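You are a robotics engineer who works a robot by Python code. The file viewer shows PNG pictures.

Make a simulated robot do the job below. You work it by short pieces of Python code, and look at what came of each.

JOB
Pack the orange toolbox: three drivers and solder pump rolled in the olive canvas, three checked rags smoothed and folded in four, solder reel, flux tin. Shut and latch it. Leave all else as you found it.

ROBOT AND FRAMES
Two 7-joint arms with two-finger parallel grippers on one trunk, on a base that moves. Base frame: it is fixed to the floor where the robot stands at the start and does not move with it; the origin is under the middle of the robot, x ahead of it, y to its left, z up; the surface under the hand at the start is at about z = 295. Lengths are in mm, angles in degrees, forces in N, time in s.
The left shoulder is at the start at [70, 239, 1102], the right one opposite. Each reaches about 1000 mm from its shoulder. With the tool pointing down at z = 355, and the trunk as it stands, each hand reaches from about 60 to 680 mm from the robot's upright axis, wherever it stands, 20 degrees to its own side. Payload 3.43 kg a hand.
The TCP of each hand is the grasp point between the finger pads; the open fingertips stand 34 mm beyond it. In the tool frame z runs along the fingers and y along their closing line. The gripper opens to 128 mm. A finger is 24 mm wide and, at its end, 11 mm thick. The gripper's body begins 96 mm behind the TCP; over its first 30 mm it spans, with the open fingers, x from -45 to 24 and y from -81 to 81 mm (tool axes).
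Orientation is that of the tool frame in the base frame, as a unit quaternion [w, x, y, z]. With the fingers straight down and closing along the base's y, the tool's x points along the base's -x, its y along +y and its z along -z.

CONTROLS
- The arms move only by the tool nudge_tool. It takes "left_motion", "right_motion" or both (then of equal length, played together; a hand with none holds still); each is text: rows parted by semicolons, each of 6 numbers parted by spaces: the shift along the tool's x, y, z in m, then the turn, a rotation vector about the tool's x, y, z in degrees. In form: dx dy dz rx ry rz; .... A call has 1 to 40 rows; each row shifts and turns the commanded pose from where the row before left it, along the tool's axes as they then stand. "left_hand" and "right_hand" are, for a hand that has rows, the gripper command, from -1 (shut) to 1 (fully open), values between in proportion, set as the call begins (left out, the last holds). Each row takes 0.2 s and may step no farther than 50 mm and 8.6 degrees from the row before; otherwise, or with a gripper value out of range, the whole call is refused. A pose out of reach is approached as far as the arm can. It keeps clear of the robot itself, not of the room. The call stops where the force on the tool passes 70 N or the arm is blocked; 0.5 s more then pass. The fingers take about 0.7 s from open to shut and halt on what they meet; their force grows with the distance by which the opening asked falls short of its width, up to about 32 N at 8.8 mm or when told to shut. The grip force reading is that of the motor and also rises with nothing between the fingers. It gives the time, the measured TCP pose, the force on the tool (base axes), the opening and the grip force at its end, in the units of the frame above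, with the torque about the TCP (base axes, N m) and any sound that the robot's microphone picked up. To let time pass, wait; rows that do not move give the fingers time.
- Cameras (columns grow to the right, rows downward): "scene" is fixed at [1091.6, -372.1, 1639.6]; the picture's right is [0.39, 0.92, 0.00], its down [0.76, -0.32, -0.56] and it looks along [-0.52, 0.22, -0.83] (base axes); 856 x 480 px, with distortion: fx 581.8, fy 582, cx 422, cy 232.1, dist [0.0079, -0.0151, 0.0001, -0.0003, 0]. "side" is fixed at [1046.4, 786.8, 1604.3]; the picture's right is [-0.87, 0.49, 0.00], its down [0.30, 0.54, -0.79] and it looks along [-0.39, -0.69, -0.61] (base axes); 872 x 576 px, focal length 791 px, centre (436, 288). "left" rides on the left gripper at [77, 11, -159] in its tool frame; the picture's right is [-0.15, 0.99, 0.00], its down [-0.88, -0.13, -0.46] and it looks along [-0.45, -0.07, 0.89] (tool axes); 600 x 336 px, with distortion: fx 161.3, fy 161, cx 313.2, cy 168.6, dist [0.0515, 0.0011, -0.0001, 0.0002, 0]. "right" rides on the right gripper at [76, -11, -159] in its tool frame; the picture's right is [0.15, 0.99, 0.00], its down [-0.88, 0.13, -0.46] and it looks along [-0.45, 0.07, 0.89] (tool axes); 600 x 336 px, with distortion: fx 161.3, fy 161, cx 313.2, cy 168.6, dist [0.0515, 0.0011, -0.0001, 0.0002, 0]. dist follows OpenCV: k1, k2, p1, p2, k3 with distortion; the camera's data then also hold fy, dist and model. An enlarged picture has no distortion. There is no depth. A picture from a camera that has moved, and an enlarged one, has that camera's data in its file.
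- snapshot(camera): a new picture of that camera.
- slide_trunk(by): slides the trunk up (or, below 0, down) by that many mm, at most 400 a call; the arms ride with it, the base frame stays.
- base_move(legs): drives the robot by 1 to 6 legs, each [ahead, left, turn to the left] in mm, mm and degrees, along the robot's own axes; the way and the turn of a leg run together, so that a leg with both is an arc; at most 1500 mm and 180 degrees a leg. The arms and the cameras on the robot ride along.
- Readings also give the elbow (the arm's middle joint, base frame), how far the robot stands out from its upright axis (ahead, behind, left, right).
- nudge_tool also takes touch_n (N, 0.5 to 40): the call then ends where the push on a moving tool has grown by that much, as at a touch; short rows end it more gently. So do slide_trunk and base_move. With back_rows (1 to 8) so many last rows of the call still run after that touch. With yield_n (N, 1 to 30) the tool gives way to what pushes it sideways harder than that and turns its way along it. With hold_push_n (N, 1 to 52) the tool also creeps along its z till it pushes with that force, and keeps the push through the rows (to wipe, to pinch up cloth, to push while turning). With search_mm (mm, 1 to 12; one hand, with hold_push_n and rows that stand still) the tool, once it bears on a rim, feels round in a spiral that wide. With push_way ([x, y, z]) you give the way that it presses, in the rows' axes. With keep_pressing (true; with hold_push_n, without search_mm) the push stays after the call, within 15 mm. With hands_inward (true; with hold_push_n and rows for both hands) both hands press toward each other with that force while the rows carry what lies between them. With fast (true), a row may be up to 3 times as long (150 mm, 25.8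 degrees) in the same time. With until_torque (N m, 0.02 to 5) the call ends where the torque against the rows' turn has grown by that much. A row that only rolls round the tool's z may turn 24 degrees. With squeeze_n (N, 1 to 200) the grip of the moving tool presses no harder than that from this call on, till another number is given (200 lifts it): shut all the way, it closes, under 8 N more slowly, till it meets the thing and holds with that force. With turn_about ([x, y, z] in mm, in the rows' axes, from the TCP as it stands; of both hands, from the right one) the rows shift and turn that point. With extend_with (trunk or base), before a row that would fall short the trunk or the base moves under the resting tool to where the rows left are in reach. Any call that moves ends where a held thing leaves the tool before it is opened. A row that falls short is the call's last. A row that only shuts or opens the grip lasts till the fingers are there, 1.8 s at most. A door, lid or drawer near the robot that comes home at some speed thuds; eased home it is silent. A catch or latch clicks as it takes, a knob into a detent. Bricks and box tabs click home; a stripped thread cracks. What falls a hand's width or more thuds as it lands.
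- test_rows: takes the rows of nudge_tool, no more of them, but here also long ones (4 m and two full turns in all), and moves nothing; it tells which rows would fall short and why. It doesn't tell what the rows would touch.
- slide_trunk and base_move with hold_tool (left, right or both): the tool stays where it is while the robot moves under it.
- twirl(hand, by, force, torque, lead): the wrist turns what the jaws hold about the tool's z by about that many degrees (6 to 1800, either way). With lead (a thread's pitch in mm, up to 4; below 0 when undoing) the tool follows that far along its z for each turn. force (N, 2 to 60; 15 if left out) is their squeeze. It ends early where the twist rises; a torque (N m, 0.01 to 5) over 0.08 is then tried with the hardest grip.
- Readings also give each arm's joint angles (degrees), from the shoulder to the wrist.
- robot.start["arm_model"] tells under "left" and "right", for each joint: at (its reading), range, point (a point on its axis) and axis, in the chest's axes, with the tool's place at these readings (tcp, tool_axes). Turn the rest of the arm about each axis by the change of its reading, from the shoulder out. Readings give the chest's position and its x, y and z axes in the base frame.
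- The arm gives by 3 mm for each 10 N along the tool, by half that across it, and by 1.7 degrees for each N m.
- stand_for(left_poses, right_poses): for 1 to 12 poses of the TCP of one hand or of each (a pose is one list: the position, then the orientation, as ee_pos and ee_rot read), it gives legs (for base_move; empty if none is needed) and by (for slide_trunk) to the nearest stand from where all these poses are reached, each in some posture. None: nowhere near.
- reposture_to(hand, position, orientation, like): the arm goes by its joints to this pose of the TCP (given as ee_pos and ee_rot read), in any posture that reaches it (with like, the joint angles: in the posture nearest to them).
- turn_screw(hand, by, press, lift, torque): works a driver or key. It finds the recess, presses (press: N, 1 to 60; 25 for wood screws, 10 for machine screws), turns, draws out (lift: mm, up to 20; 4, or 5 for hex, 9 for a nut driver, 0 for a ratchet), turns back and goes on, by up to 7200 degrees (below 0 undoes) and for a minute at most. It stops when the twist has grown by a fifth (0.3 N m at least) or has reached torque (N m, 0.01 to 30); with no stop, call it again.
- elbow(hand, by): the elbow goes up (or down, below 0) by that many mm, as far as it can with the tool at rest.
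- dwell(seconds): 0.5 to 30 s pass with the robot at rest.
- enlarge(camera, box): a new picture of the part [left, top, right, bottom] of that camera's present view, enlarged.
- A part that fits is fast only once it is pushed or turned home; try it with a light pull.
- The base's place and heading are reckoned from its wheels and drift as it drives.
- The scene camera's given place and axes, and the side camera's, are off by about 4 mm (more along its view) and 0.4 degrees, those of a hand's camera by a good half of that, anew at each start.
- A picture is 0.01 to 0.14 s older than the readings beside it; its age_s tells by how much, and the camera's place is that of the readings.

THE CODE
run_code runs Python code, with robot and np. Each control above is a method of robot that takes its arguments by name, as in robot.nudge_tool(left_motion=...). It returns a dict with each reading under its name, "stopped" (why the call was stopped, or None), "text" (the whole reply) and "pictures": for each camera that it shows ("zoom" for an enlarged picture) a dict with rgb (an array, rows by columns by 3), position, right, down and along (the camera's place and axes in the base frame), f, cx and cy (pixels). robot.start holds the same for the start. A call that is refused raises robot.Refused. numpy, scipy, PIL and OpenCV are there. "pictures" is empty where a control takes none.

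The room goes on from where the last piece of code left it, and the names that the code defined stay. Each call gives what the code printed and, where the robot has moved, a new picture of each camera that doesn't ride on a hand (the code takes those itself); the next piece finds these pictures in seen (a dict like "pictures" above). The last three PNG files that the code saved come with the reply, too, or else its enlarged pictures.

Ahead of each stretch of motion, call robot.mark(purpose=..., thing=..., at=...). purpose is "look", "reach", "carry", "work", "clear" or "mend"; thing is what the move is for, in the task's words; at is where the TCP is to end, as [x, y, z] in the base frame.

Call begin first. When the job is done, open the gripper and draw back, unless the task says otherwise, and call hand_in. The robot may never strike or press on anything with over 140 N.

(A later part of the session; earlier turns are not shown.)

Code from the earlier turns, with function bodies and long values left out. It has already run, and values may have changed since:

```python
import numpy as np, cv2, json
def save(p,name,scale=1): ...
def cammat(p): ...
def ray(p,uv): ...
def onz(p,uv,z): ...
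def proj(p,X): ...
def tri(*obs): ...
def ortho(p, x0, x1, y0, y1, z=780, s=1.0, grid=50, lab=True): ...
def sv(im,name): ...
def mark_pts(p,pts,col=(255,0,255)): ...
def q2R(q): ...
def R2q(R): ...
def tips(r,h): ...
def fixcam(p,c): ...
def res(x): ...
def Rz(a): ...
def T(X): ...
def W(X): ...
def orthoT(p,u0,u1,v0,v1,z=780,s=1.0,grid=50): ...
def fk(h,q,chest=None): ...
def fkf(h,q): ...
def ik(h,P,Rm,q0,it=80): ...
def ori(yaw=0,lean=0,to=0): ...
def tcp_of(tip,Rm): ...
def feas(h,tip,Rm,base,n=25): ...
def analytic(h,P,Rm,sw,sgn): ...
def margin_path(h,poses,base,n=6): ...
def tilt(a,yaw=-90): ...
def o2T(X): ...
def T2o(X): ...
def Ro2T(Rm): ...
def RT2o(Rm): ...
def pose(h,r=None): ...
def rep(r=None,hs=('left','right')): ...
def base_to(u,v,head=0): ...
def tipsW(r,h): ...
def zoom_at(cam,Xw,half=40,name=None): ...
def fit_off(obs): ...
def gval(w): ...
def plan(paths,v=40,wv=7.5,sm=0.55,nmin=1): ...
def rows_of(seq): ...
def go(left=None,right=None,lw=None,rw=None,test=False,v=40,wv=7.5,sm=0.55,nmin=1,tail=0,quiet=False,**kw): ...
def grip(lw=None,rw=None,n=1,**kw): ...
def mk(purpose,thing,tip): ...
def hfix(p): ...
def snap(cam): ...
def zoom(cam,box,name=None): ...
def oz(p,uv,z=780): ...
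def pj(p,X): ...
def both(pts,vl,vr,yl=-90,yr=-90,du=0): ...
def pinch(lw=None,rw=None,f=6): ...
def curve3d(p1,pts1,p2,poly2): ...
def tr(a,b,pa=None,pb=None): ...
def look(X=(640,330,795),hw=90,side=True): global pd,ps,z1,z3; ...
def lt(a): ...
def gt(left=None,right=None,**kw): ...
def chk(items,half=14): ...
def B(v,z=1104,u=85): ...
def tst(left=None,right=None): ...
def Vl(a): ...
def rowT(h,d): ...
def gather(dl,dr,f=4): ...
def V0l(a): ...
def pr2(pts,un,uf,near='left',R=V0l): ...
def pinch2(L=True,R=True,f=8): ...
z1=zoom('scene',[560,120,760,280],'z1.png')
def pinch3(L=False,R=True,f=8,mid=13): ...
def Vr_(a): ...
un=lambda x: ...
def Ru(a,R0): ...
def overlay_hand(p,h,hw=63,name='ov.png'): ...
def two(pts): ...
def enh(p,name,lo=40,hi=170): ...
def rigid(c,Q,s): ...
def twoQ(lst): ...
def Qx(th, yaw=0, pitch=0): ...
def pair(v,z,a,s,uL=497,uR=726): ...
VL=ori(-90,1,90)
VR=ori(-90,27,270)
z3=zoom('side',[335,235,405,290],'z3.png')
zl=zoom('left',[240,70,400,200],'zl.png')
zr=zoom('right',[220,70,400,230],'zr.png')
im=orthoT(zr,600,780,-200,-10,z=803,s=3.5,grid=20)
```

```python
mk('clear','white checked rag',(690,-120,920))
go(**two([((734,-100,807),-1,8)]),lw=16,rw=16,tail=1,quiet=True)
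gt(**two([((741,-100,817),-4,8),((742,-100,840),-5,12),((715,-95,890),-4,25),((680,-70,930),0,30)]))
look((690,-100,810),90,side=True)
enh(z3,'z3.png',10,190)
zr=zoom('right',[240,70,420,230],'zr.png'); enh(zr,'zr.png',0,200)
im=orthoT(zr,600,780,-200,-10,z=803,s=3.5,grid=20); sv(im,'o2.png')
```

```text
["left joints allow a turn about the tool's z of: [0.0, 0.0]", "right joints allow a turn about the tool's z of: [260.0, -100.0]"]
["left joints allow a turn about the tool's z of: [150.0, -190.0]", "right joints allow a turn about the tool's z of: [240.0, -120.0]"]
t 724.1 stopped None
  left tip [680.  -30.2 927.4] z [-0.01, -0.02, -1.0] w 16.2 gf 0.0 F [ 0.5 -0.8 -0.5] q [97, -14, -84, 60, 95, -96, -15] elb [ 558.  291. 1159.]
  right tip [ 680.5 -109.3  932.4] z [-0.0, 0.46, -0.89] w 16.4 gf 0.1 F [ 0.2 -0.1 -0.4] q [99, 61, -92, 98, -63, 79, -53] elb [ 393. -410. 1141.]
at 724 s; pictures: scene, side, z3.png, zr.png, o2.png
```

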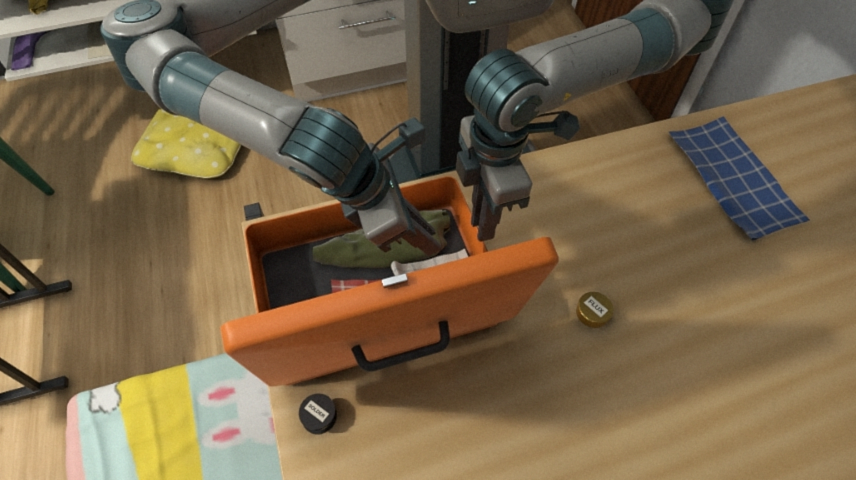

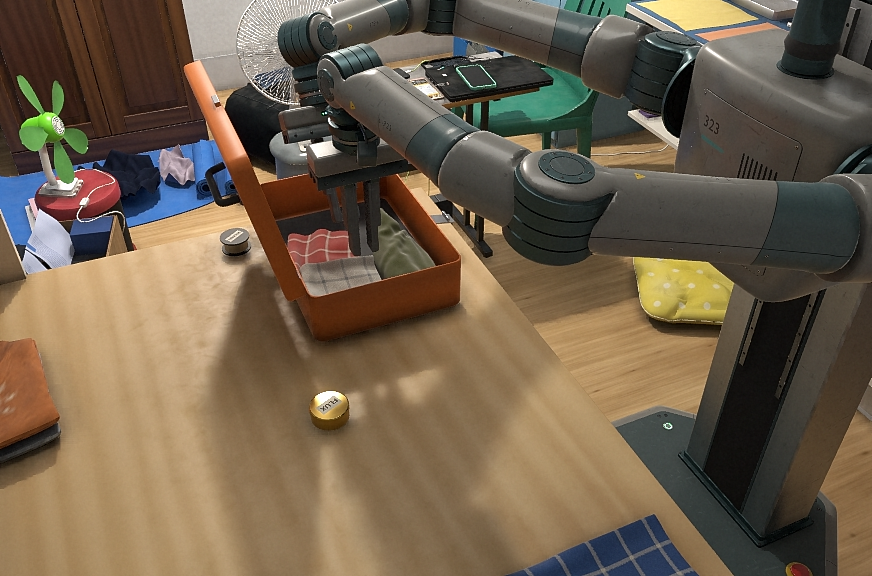

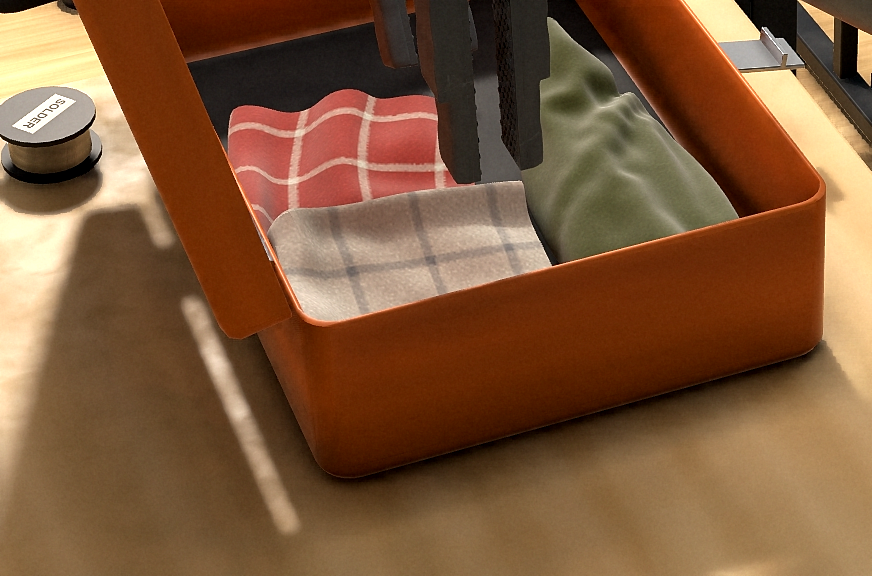

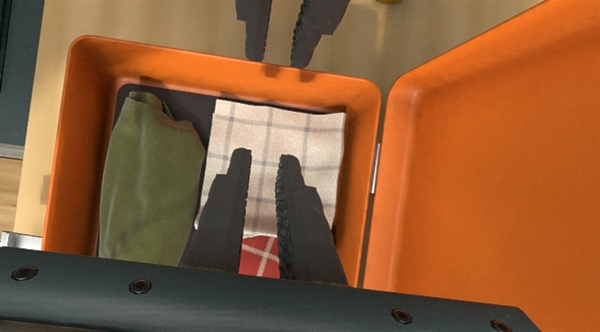

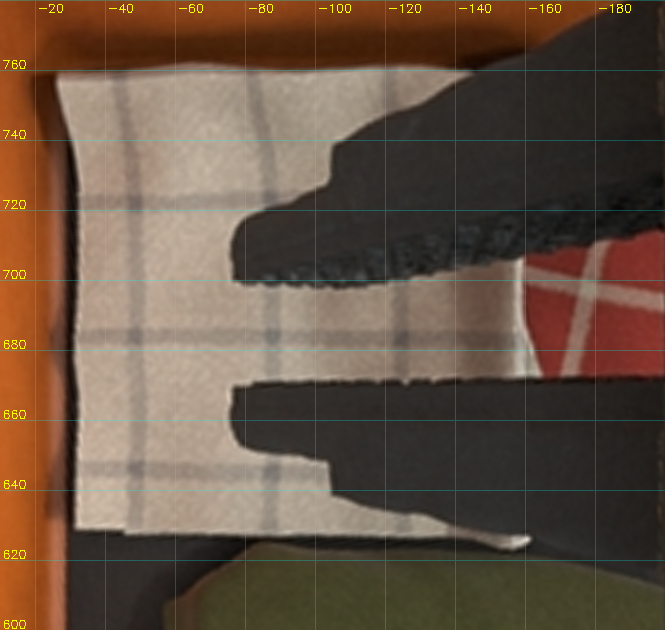

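```python
look((615,517,782),150,side=False)
enh(z1,'z1.png',0,200)
im=orthoT(z1,450,790,420,620,z=783,s=2.6,grid=20); sv(im,'o1.png')
zl=zoom('left',[200,0,420,110],'zl.png')
```

```text
at 724 s; pictures: z1.png, o1.png, zl.png
```

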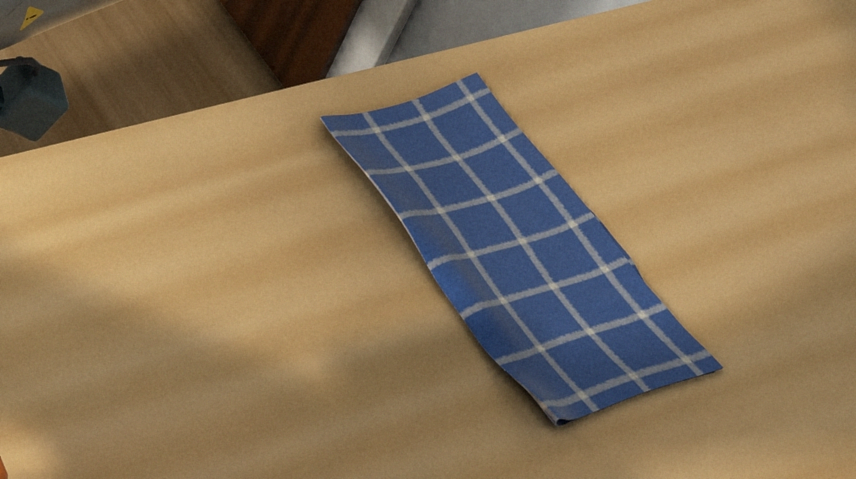

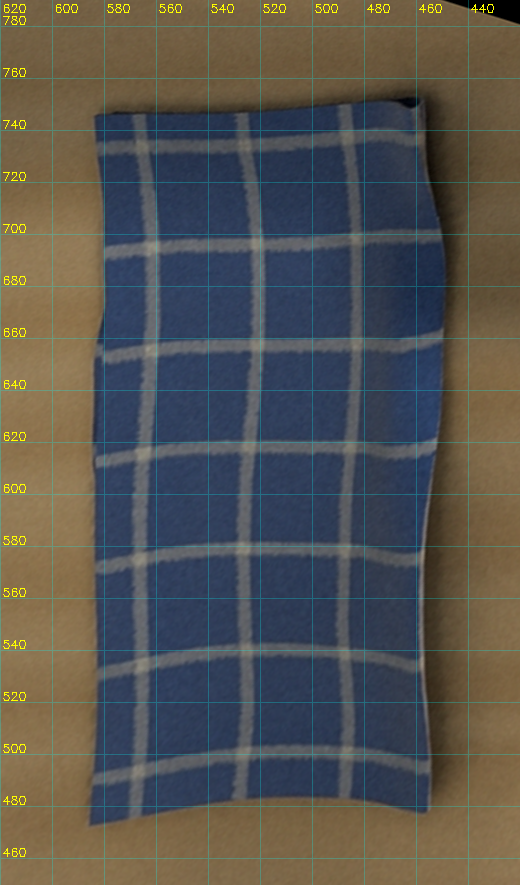

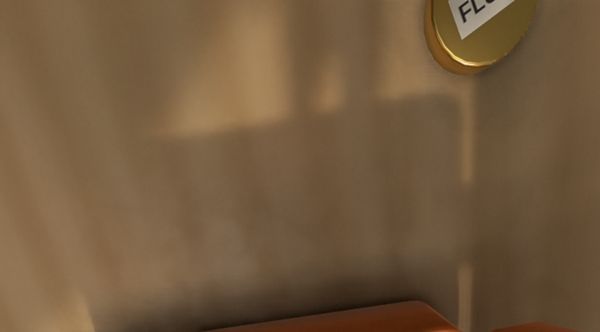

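```python
mk('reach','blue checked rag',(615.5,468,790))
gt(left=[((650,120,925),VL,45),((618,500,870),VL,45),((615.5,558,835),VL,30)],
   right=[((650,35,930),VR,45),((618,410,874),VR,45),((615.5,467,839),VR,30)],lw=68,rw=68)
look((615,517,790),150,side=True)
zl=zoom('left',[200,60,440,230],'zl.png'); enh(zl,'zl.png',0,180)
zr=zoom('right',[180,40,440,210],'zr.png'); enh(zr,'zr.png',0,180)
```

```text
["left joints allow a turn about the tool's z of: [130.0, -210.0]", "right joints allow a turn about the tool's z of: [220.0, -170.0]"]
t 728.5 stopped None
  left tip [616.3 559.1 834.2] z [-0.0, -0.02, -1.0] w 67.8 gf 0.1 F [ 0.5 -0.8  0.1] q [86, 64, -84, 114, 90, -92, -40] elb [ 370.  797. 1092.]
  right tip [616.5 466.7 837.1] z [0.0, 0.45, -0.89] w 68.0 gf 0.1 F [ 1.2 -0.1 -0.6] q [94, -4, -99, 87, -86, 54, 1] elb [ 582.    8. 1130.]
at 729 s; pictures: scene, side, z3.png, zl.png, zr.png
```

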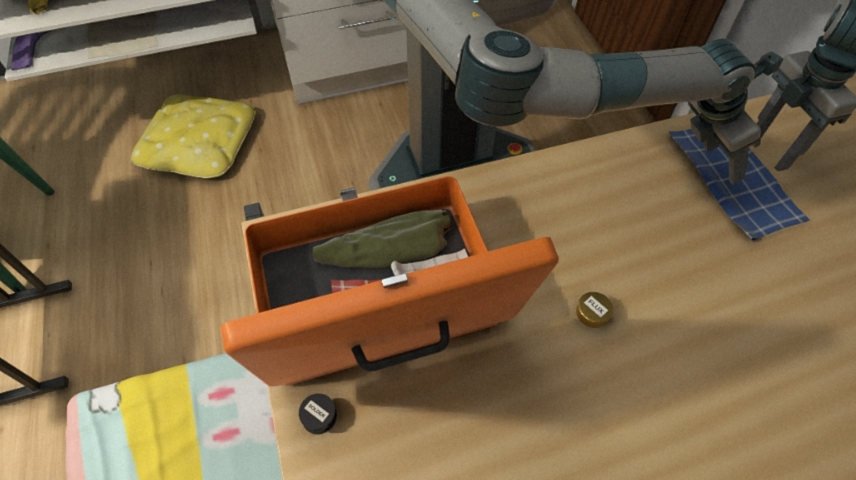

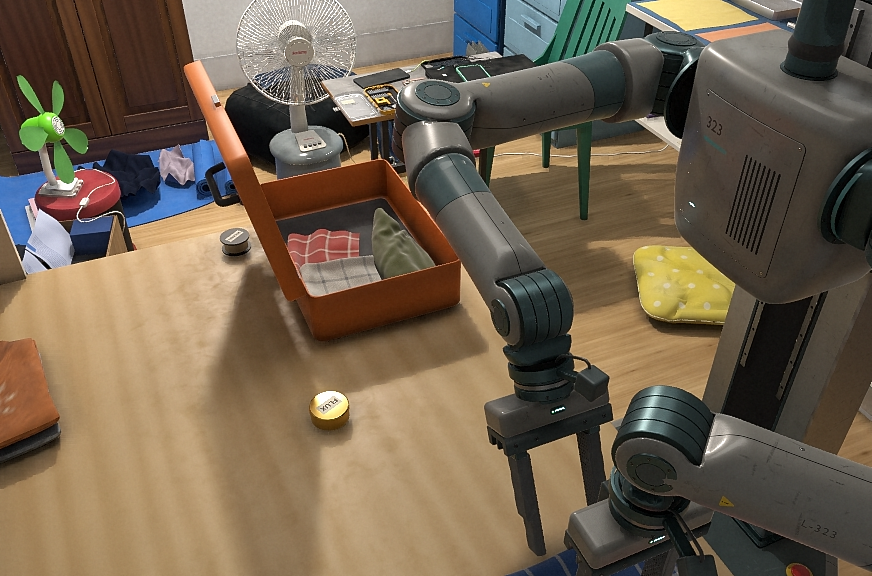

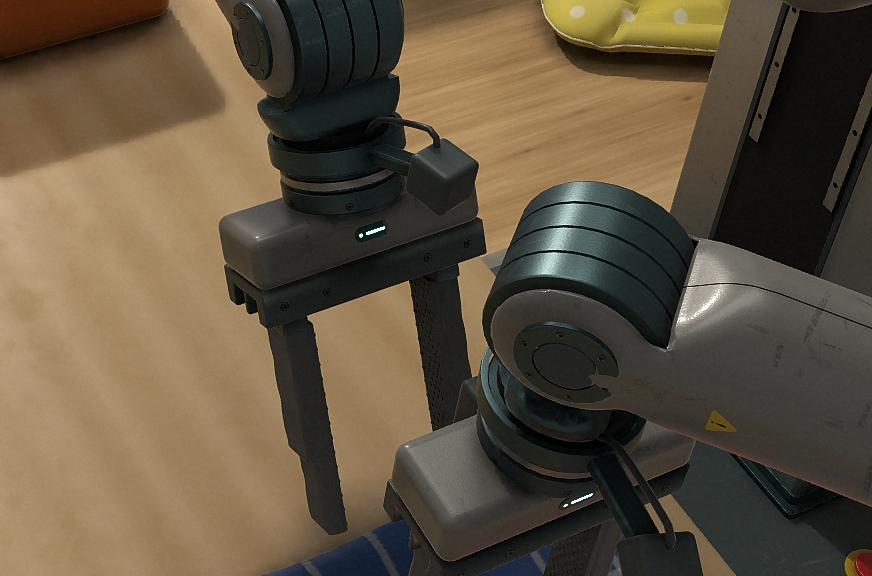

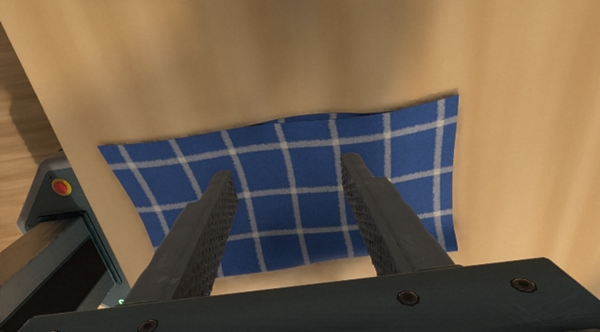

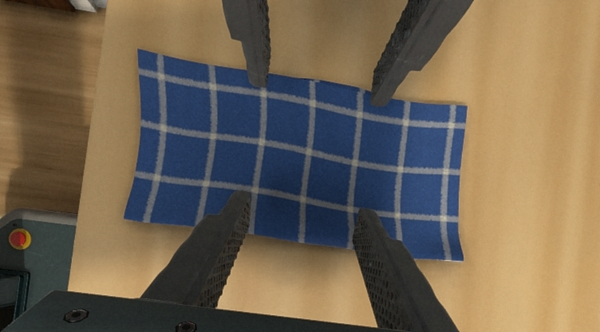

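```python
im=orthoT(zl,450,790,420,620,z=783,s=2.6,grid=20); sv(im,'o1.png')
im=orthoT(zr,450,790,420,620,z=783,s=2.6,grid=20); sv(im,'o2.png')
for n,a,b in [('near open',(98,146),(137,50)),('far open',(458,95),(468,105)),('mid open',(277,123),(316,83)),('far spine',(457,251),(464,261)),('mid spine',(309,265),(300,243))]:
    print(n,tr(a,b,zl,zr))
```

```text
near open (array([471. , 587.1, 780.1]), array([1.2, 1.2]))
far open (array([743.9, 586. , 783.8]), array([0.8, 0.8]))
mid open (array([613.6, 584.5, 781.3]), array([0.4, 0.4]))
far spine (array([751.8, 455.1, 794.3]), array([0.8, 0.8]))
mid spine (array([620. , 452.1, 785.6]), array([2.1, 2.1]))
at 729 s; pictures: o1.png, o2.png
```

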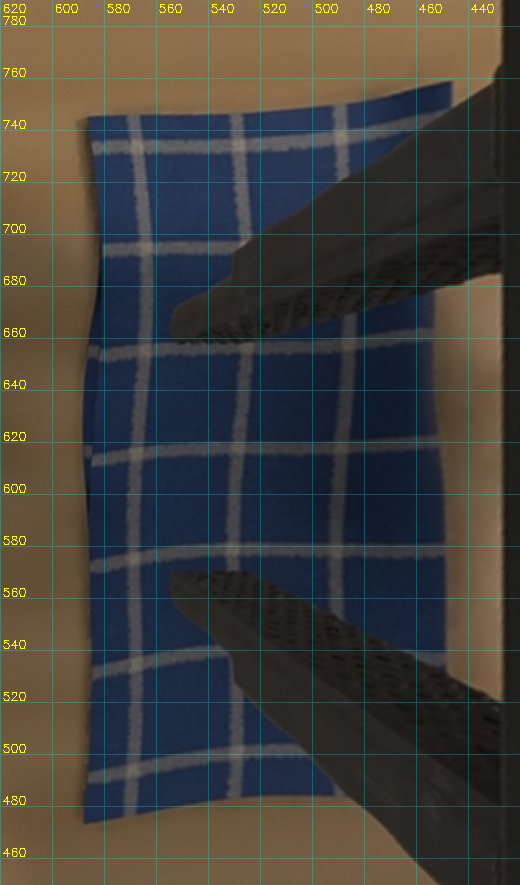

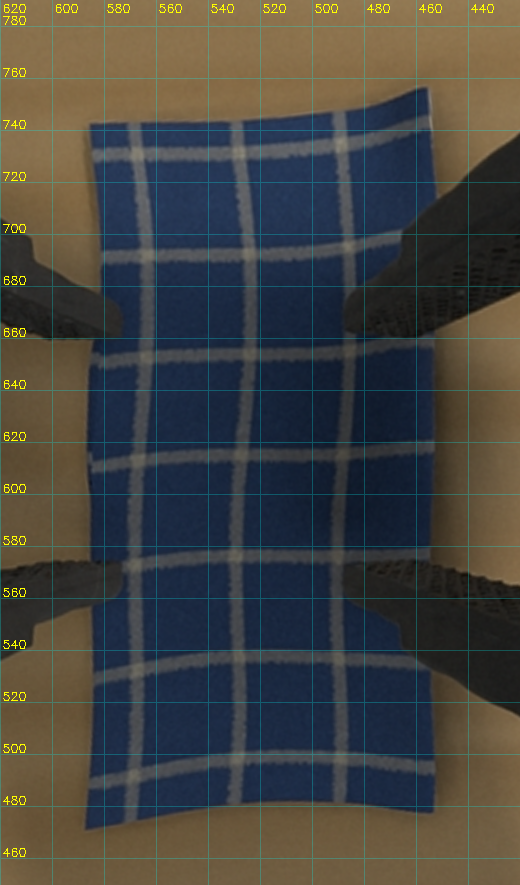

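```python
gt(left=[((611.5,562,808),VL,20),((611.5,562,785.5),VL,12)],right=[((614.5,469,812),VR,20),((614.5,470,790.5),VR,12)])
mk('work','blue checked rag',(614.5,472,788))
pinch3(L=True,R=True,f=9,mid=14)
look((613,517,800),110,side=False)
zl=zoom('left',[235,90,395,215],'zl.png'); enh(zl,'zl.png',0,160)
zr=zoom('right',[220,70,400,215],'zr.png'); enh(zr,'zr.png',0,160)
```

```text
["left joints allow a turn about the tool's z of: [130.0, -210.0]", "right joints allow a turn about the tool's z of: [170.0, -170.0]"]
t 730.0 stopped None
  left tip [611.3 562.  785.3] z [-0.0, -0.02, -1.0] w 67.8 gf 0.1 F [ 0.  -0.1  0.6] q [81, 64, -86, 114, 85, -87, -40] elb [ 364.  800. 1073.]
  right tip [613.7 469.9 790.3] z [-0.0, 0.45, -0.89] w 68.0 gf 0.1 F [ 0.7 -0.2  0.4] q [90, -4, -102, 86, -90, 51, 1] elb [ 581.   15. 1101.]
t 730.8 stopped None
  left tip [611.9 561.7 782.6] z [-0.0, -0.02, -1.0] w 67.8 gf 0.1 F [-0.8  0.1  7.5] q [80, 64, -86, 114, 85, -87, -40] elb [ 365.  799. 1071.]
  right tip [613.8 472.3 787.1] z [0.0, 0.45, -0.89] w 68.0 gf 0.2 F [ 0.2 -1.8  4.4] q [90, -5, -102, 86, -90, 51, 1] elb [ 580.   18. 1097.]
["left joints allow a turn about the tool's z of: [130.0, -210.0]", "right joints allow a turn about the tool's z of: [170.0, -170.0]"]
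t 732.5 stopped None
  left tip [612.  561.6 782.6] z [0.0, -0.01, -1.0] w 13.7 gf 2.0 F [-0.2 -0.1  8.8] q [80, 64, -86, 114, 85, -87, -40] elb [ 365.  799. 1071.]
  right tip [613.8 473.9 787. ] z [-0.0, 0.45, -0.89] w 14.3 gf 3.2 F [ 0.8 -1.2  8.7] q [90, -5, -102, 85, -90, 51, 0] elb [ 580.   19. 1096.]
["left joints allow a turn about the tool's z of: [130.0, -210.0]", "right joints allow a turn about the tool's z of: [170.0, -170.0]"]
t 738.2 stopped None
  left tip [611.7 561.4 783.1] z [-0.0, -0.02, -1.0] w 4.4 gf 6.3 F [ 0.3 -1.2  1.9] q [80, 64, -85, 114, 85, -87, -40] elb [ 365.  799. 1071.]
  right tip [614.  472.9 787.5] z [-0.0, 0.46, -0.89] w 5.7 gf 6.7 F [-0.3  0.8  4.3] q [90, -5, -102, 85, -90, 51, 0] elb [ 581.   17. 1096.]
at 738 s; pictures: scene, side, z1.png, zl.png, zr.png
```

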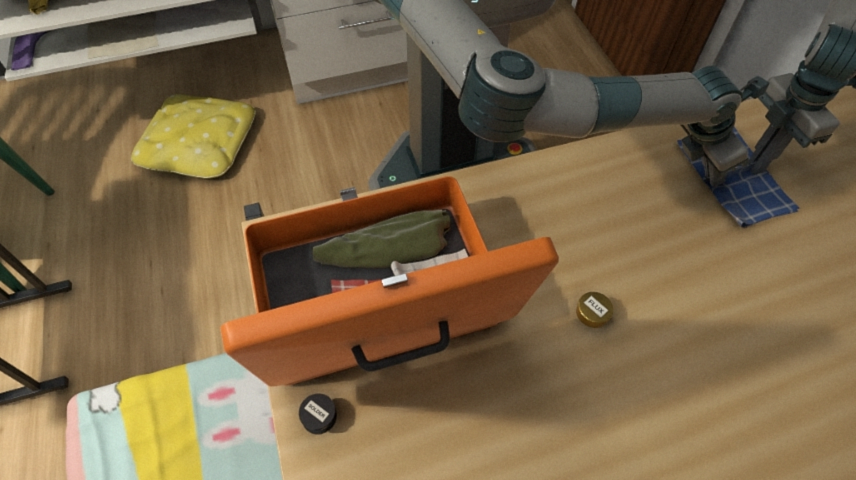

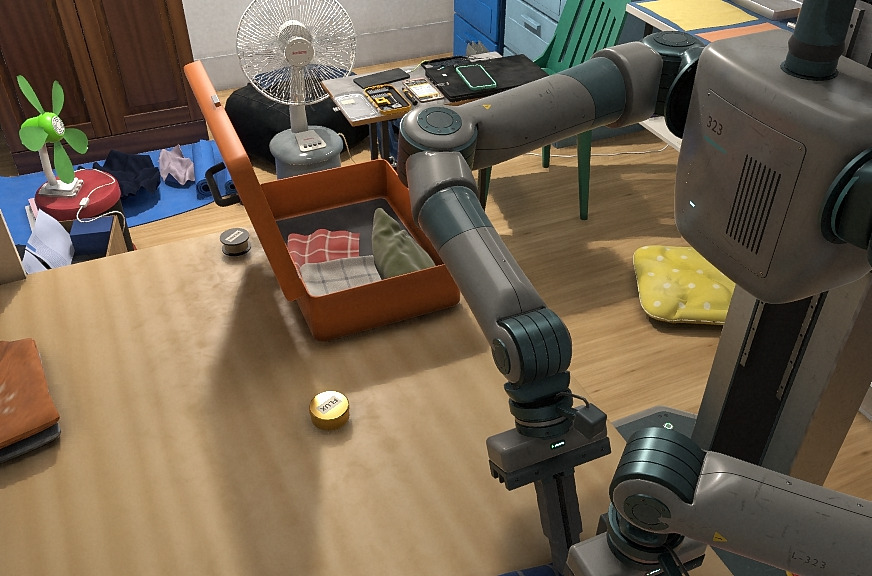

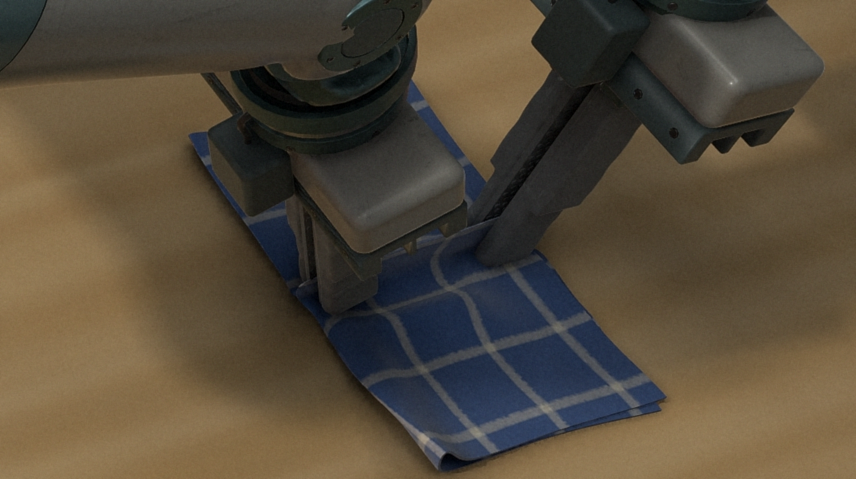

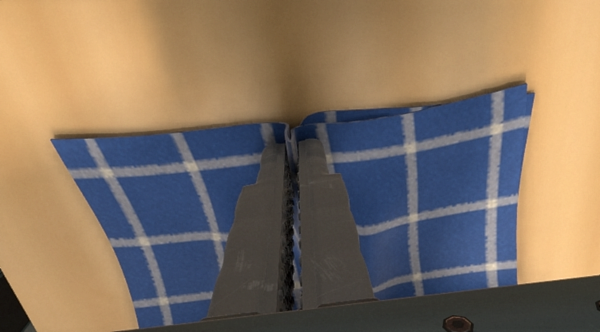

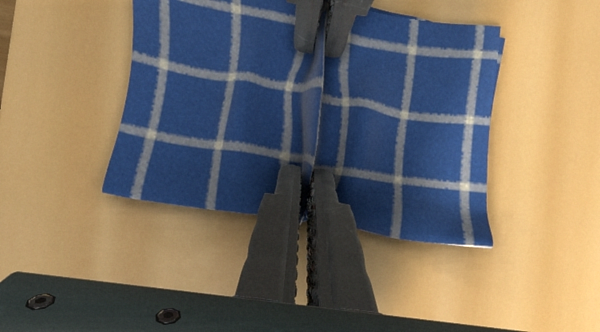

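```python
zl=zoom('left',[295,125,330,155],'zl.png'); enh(zl,'zl.png',0,130)
look((613,540,795),40,side=False); enh(z1,'z1.png',0,130)
```

```text
at 738 s; pictures: zl.png, z1.png
```

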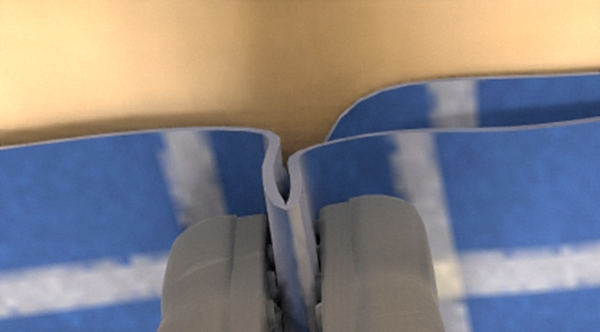

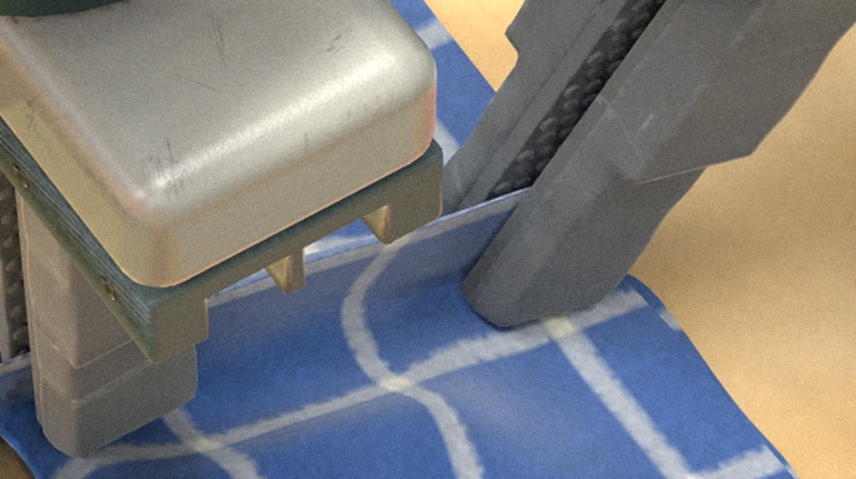

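```python
dL=np.array([-0.7,44.3,-2.0]); dR=np.array([0.7,-44.3,2.0])
mk('carry','blue checked rag',(620,110,1000))
gt(**two([((613,517,825),0,12)]),tail=1)
zl=zoom('left',[265,100,365,190],'zl.png'); enh(zl,'zl.png',0,150)
look((613,517,810),110,side=False)
```

```text
["left joints allow a turn about the tool's z of: [130.0, -210.0]", "right joints allow a turn about the tool's z of: [170.0, -170.0]"]
t 739.9 stopped None
  left tip [612.1 561.6 822.5] z [0.0, -0.02, -1.0] w 4.4 gf 6.3 F [ 0.2 -1.2 -0.3] q [84, 64, -83, 115, 88, -91, -40] elb [ 365.  800. 1084.]
  right tip [614.2 472.8 825.6] z [0.0, 0.45, -0.89] w 3.1 gf 31.7 F [ 0.5 -0.3 -0.7] q [93, -4, -99, 86, -87, 54, 1] elb [ 581.   15. 1121.]
at 740 s; pictures: scene, side, zl.png, z1.png
```

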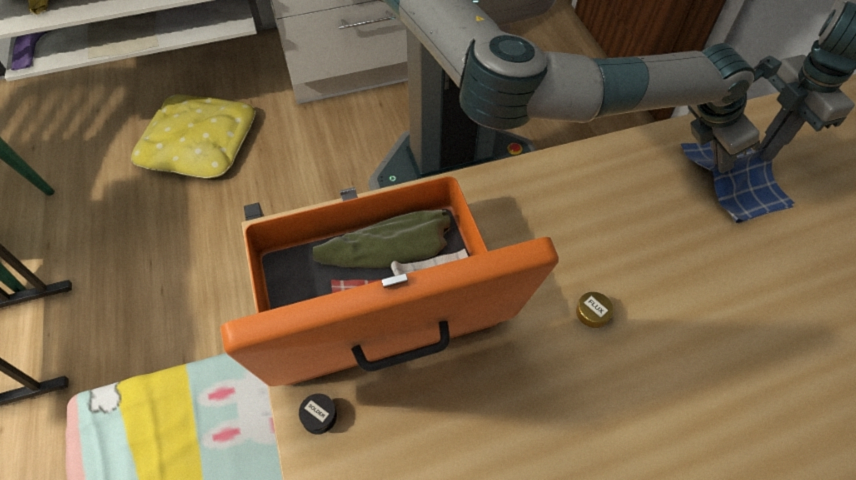

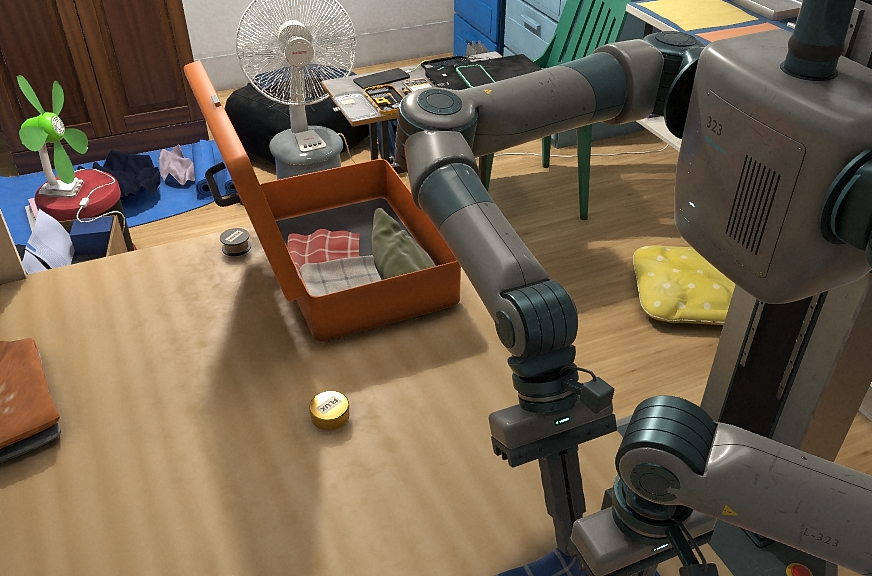

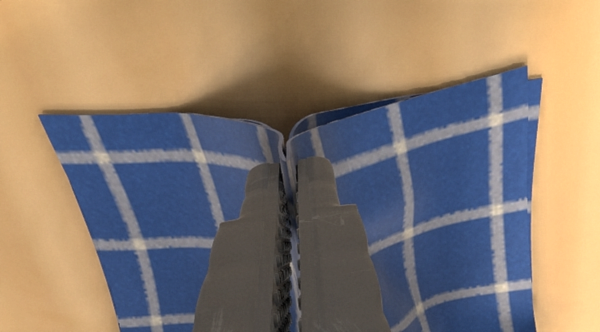

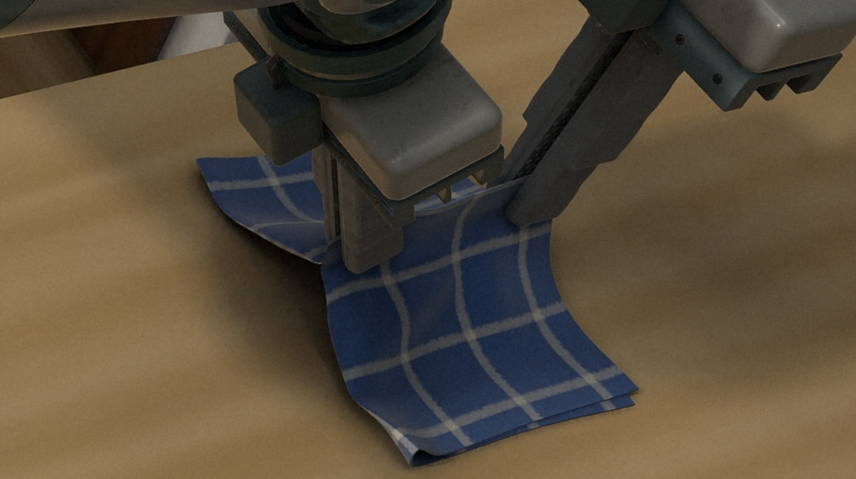

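```python
dL=np.array([0,44.3,-1.8]); dR=np.array([0,-44.3,1.8])
gt(**two([((613,517,900),0,18),((616,470,965),0,26),((620,160,1000),0,30)]),tail=2)
look((620,160,940),110,side=True)
enh(z3,'z3.png',10,180); enh(z1,'z1.png',0,170)
```

```text
["left joints allow a turn about the tool's z of: [170.0, -220.0]", "right joints allow a turn about the tool's z of: [230.0, -160.0]"]
t 745.2 stopped None
  left tip [619.2 203.7 997.9] z [-0.0, -0.02, -1.0] w 4.4 gf 5.8 F [0.3 0.  0.5] q [102, 18, -79, 102, 104, -101, -4] elb [ 560.  534. 1194.]
  right tip [ 619.   116.4 1003.7] z [-0.0, 0.45, -0.89] w 3.1 gf 32.0 F [ 0.4 -0.5 -0.4] q [104, 42, -86, 113, -67, 73, -17] elb [ 488. -312. 1192.]
at 746 s; pictures: scene, side, z3.png, z1.png
```

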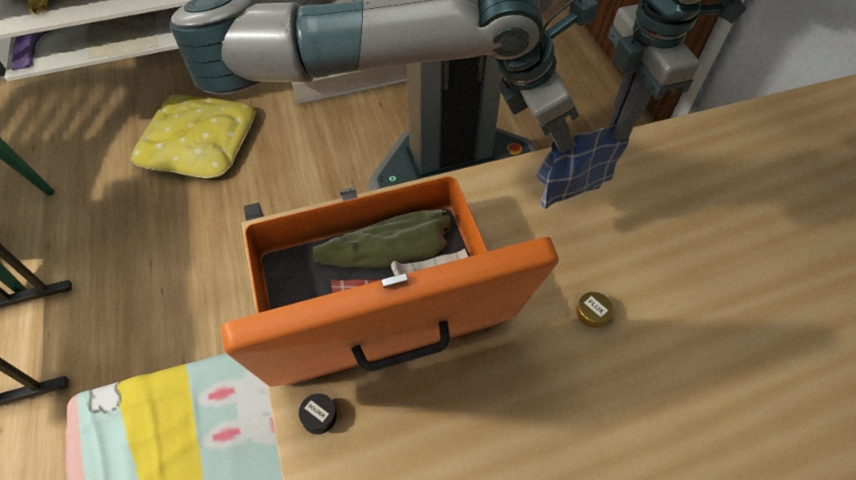

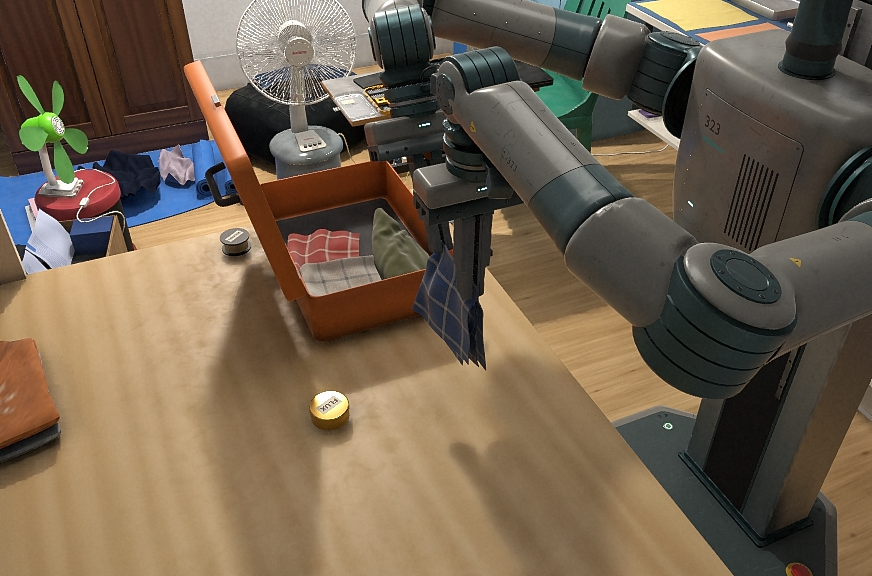

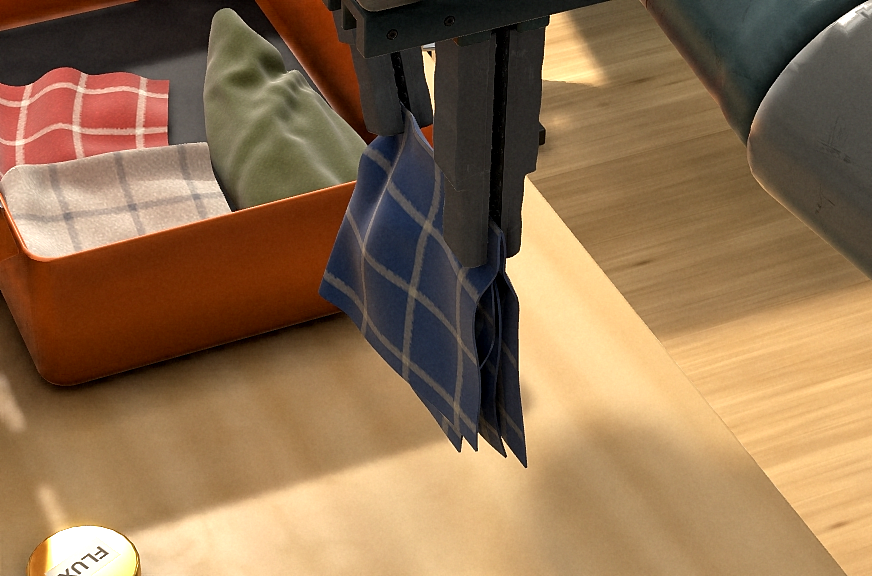

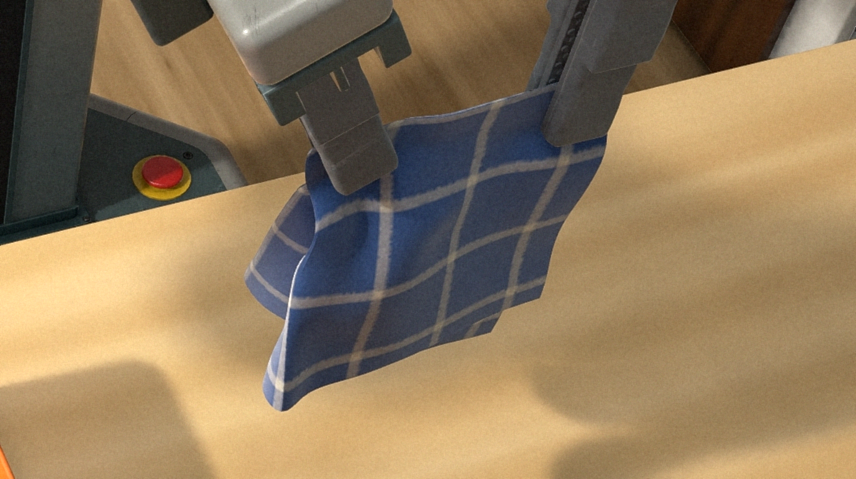

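```python
print('rear spine',tr((283,411),(319,293),z1,z3))
print('rear open',tr((540,297),(477,451),z1,z3))
print('rear under',tr((492,332),(460,451),z1,z3))
for z in (885,895): print(z,'front corners',np.round(oz(z3,(526,467),z)),np.round(oz(z3,(505,457),z)),'front spine',np.round(oz(z1,(246,285),z)))
zb=zoom('side',[280,225,420,310],'z3.png')
za=zoom('scene',[370,215,490,290],'z1.png')
```

```text
rear spine (array([651.9,  89.8, 895.3]), array([0., 0.]))
rear open (array([626.5, 220.1, 891.5]), array([0.2, 0.2]))
rear under (array([626.6, 201.9, 875.3]), array([0.6, 0.6]))
885 front corners [607. 232. 885.] [613. 223. 885.] front spine [579. 107. 885.]
895 front corners [612. 242. 895.] [618. 232. 895.] front spine [586. 102. 895.]
at 746 s; pictures: z3.png, z1.png
```

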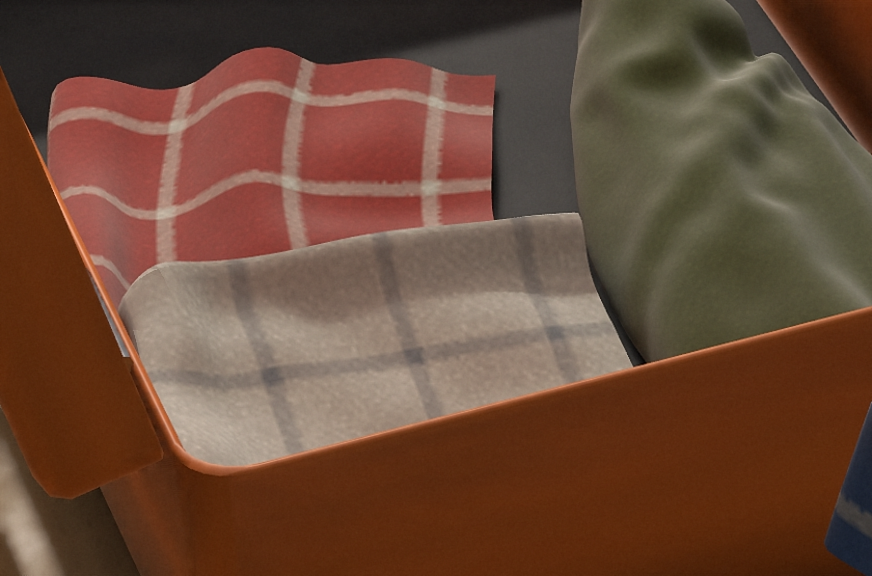

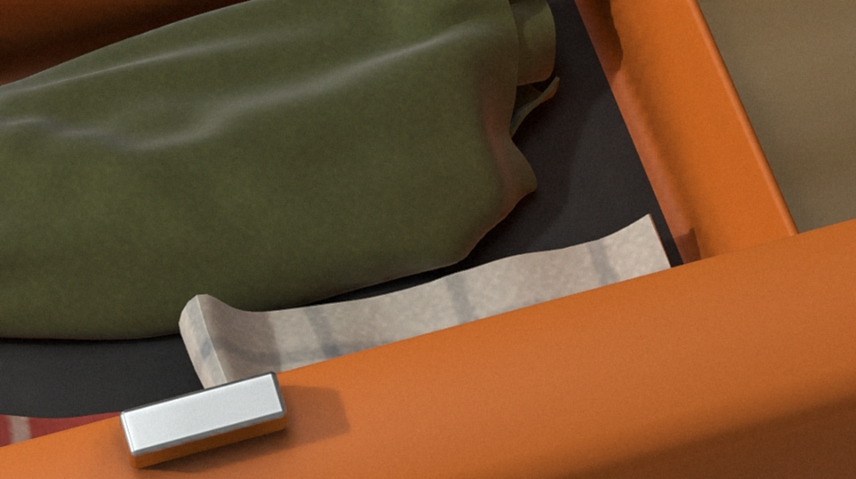

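```python
print('white spine corner',tr((200,295),(580,214),za,zb))
mk('carry','blue checked rag',(733,-147,822))
gt(**two([((606,-40,1005),6,32),((598,-103,975),18,25),((598,-103,940),22,16),((606,-103,920),22,10),((640,-103,900),18,13),((684,-103,872),9,14)]))
look((680,-100,840),100,side=True)
enh(z3,'z3.png',10,190)
zr=zoom('right',[220,70,400,230],'zr.png'); enh(zr,'zr.png',0,200)
zl=zoom('left',[240,70,400,200],'zl.png'); enh(zl,'zl.png',0,180)
```

```text
white spine corner (array([ 626.8, -156.2,  817.4]), array([0.2, 0.2]))
["left joints allow a turn about the tool's z of: [140.0, -200.0]", "right joints allow a turn about the tool's z of: [250.0, -110.0]"]
t 750.6 stopped None
  left tip [684.8 -58.6 871.1] z [-0.15, -0.02, -0.99] w 4.2 gf 5.2 F [-0.3 -0.4 -0.6] q [94, -23, -91, 40, 102, -94, -27] elb [ 536.  232. 1131.]
  right tip [ 685.1 -147.   873.8] z [-0.14, 0.45, -0.88] w 3.1 gf 31.6 F [ 0.3 -0.3 -0.3] q [90, 59, -88, 88, -62, 86, -60] elb [ 407. -402. 1106.]
at 751 s; pictures: scene, side, z3.png, zr.png, zl.png
```

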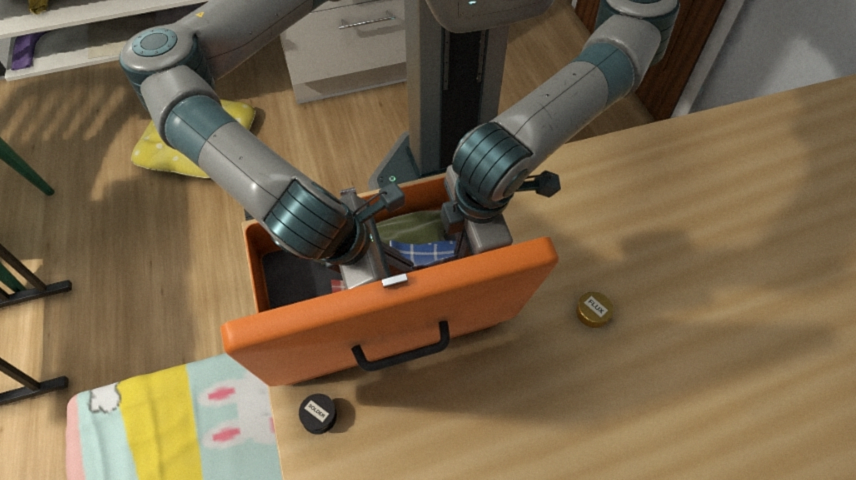

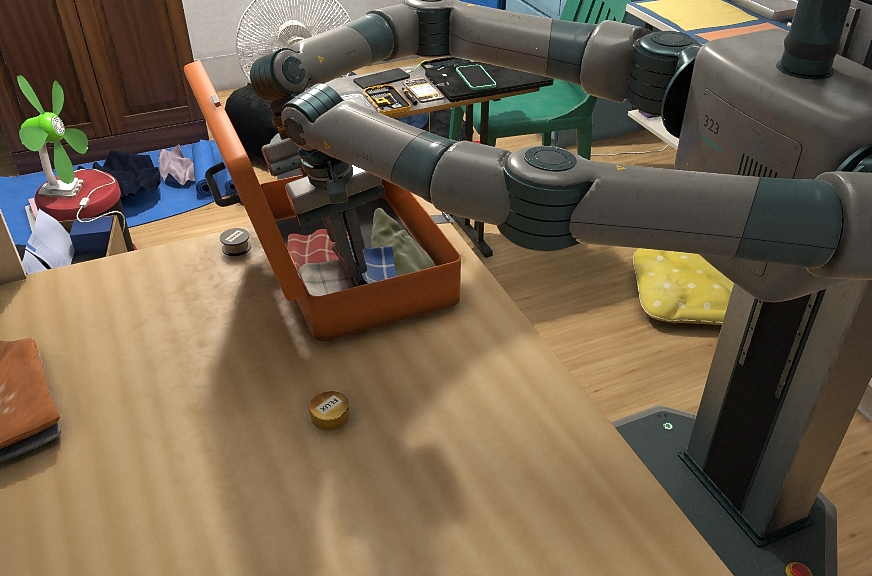

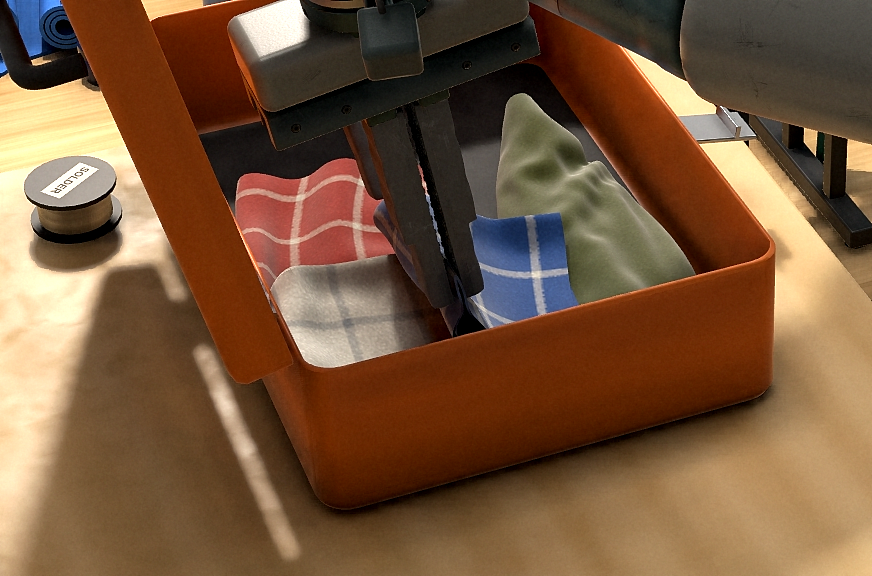

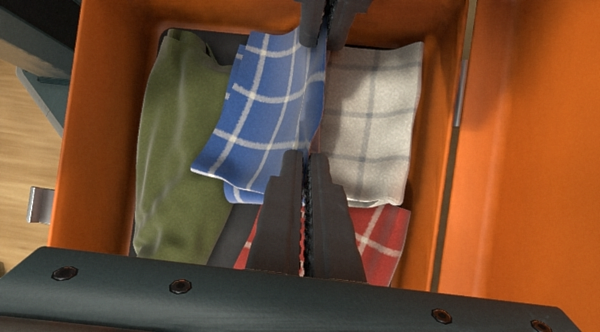

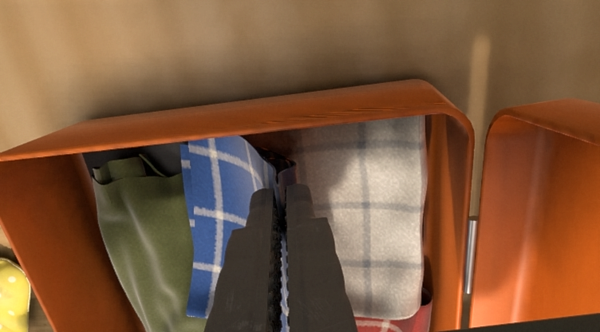

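```python
gt(**two([((714,-103,845),3,13),((734,-103,819),-1,10)]),tail=1)
look((690,-100,820),100,side=True)
enh(z3,'z3.png',10,190)
zr=zoom('right',[220,70,400,230],'zr.png'); enh(zr,'zr.png',0,200)
im=orthoT(zr,600,780,-200,-10,z=815,s=3.5,grid=20); sv(im,'o2.png')
```

```text
NOT RUN: left hand would fall short: row 4 (row 4: joint 2 at its end (1 is at the shoulder); short by 12.0 mm and 2.0 degrees; no clear posture reaches the last pose from here; it does with the base 100.0 mm ahead and 0.0 to the left; it does with the tool turned by [-2.0, -15.0, 0.0] degrees about the base axes; with extend_with the robot looks for a place from which the rows are in reach)
Traceback (most recent call last):
  File "code240", line 1, in <module>
    gt(**two([((714,-103,845),3,13),((734,-103,819),-1,10)]),tail=1)
    ~~^^^^^^^^^^^^^^^^^^^^^^^^^^^^^^^^^^^^^^^^^^^^^^^^^^^^^^^^^^^^^^
  File "code117", line 6, in gt
    print('NOT RUN:',t);raise RuntimeError('reach')
                        ^^^^^^^^^^^^^^^^^^^^^^^^^^^
RuntimeError: reach
at 751 s; pictures: scene, side
```

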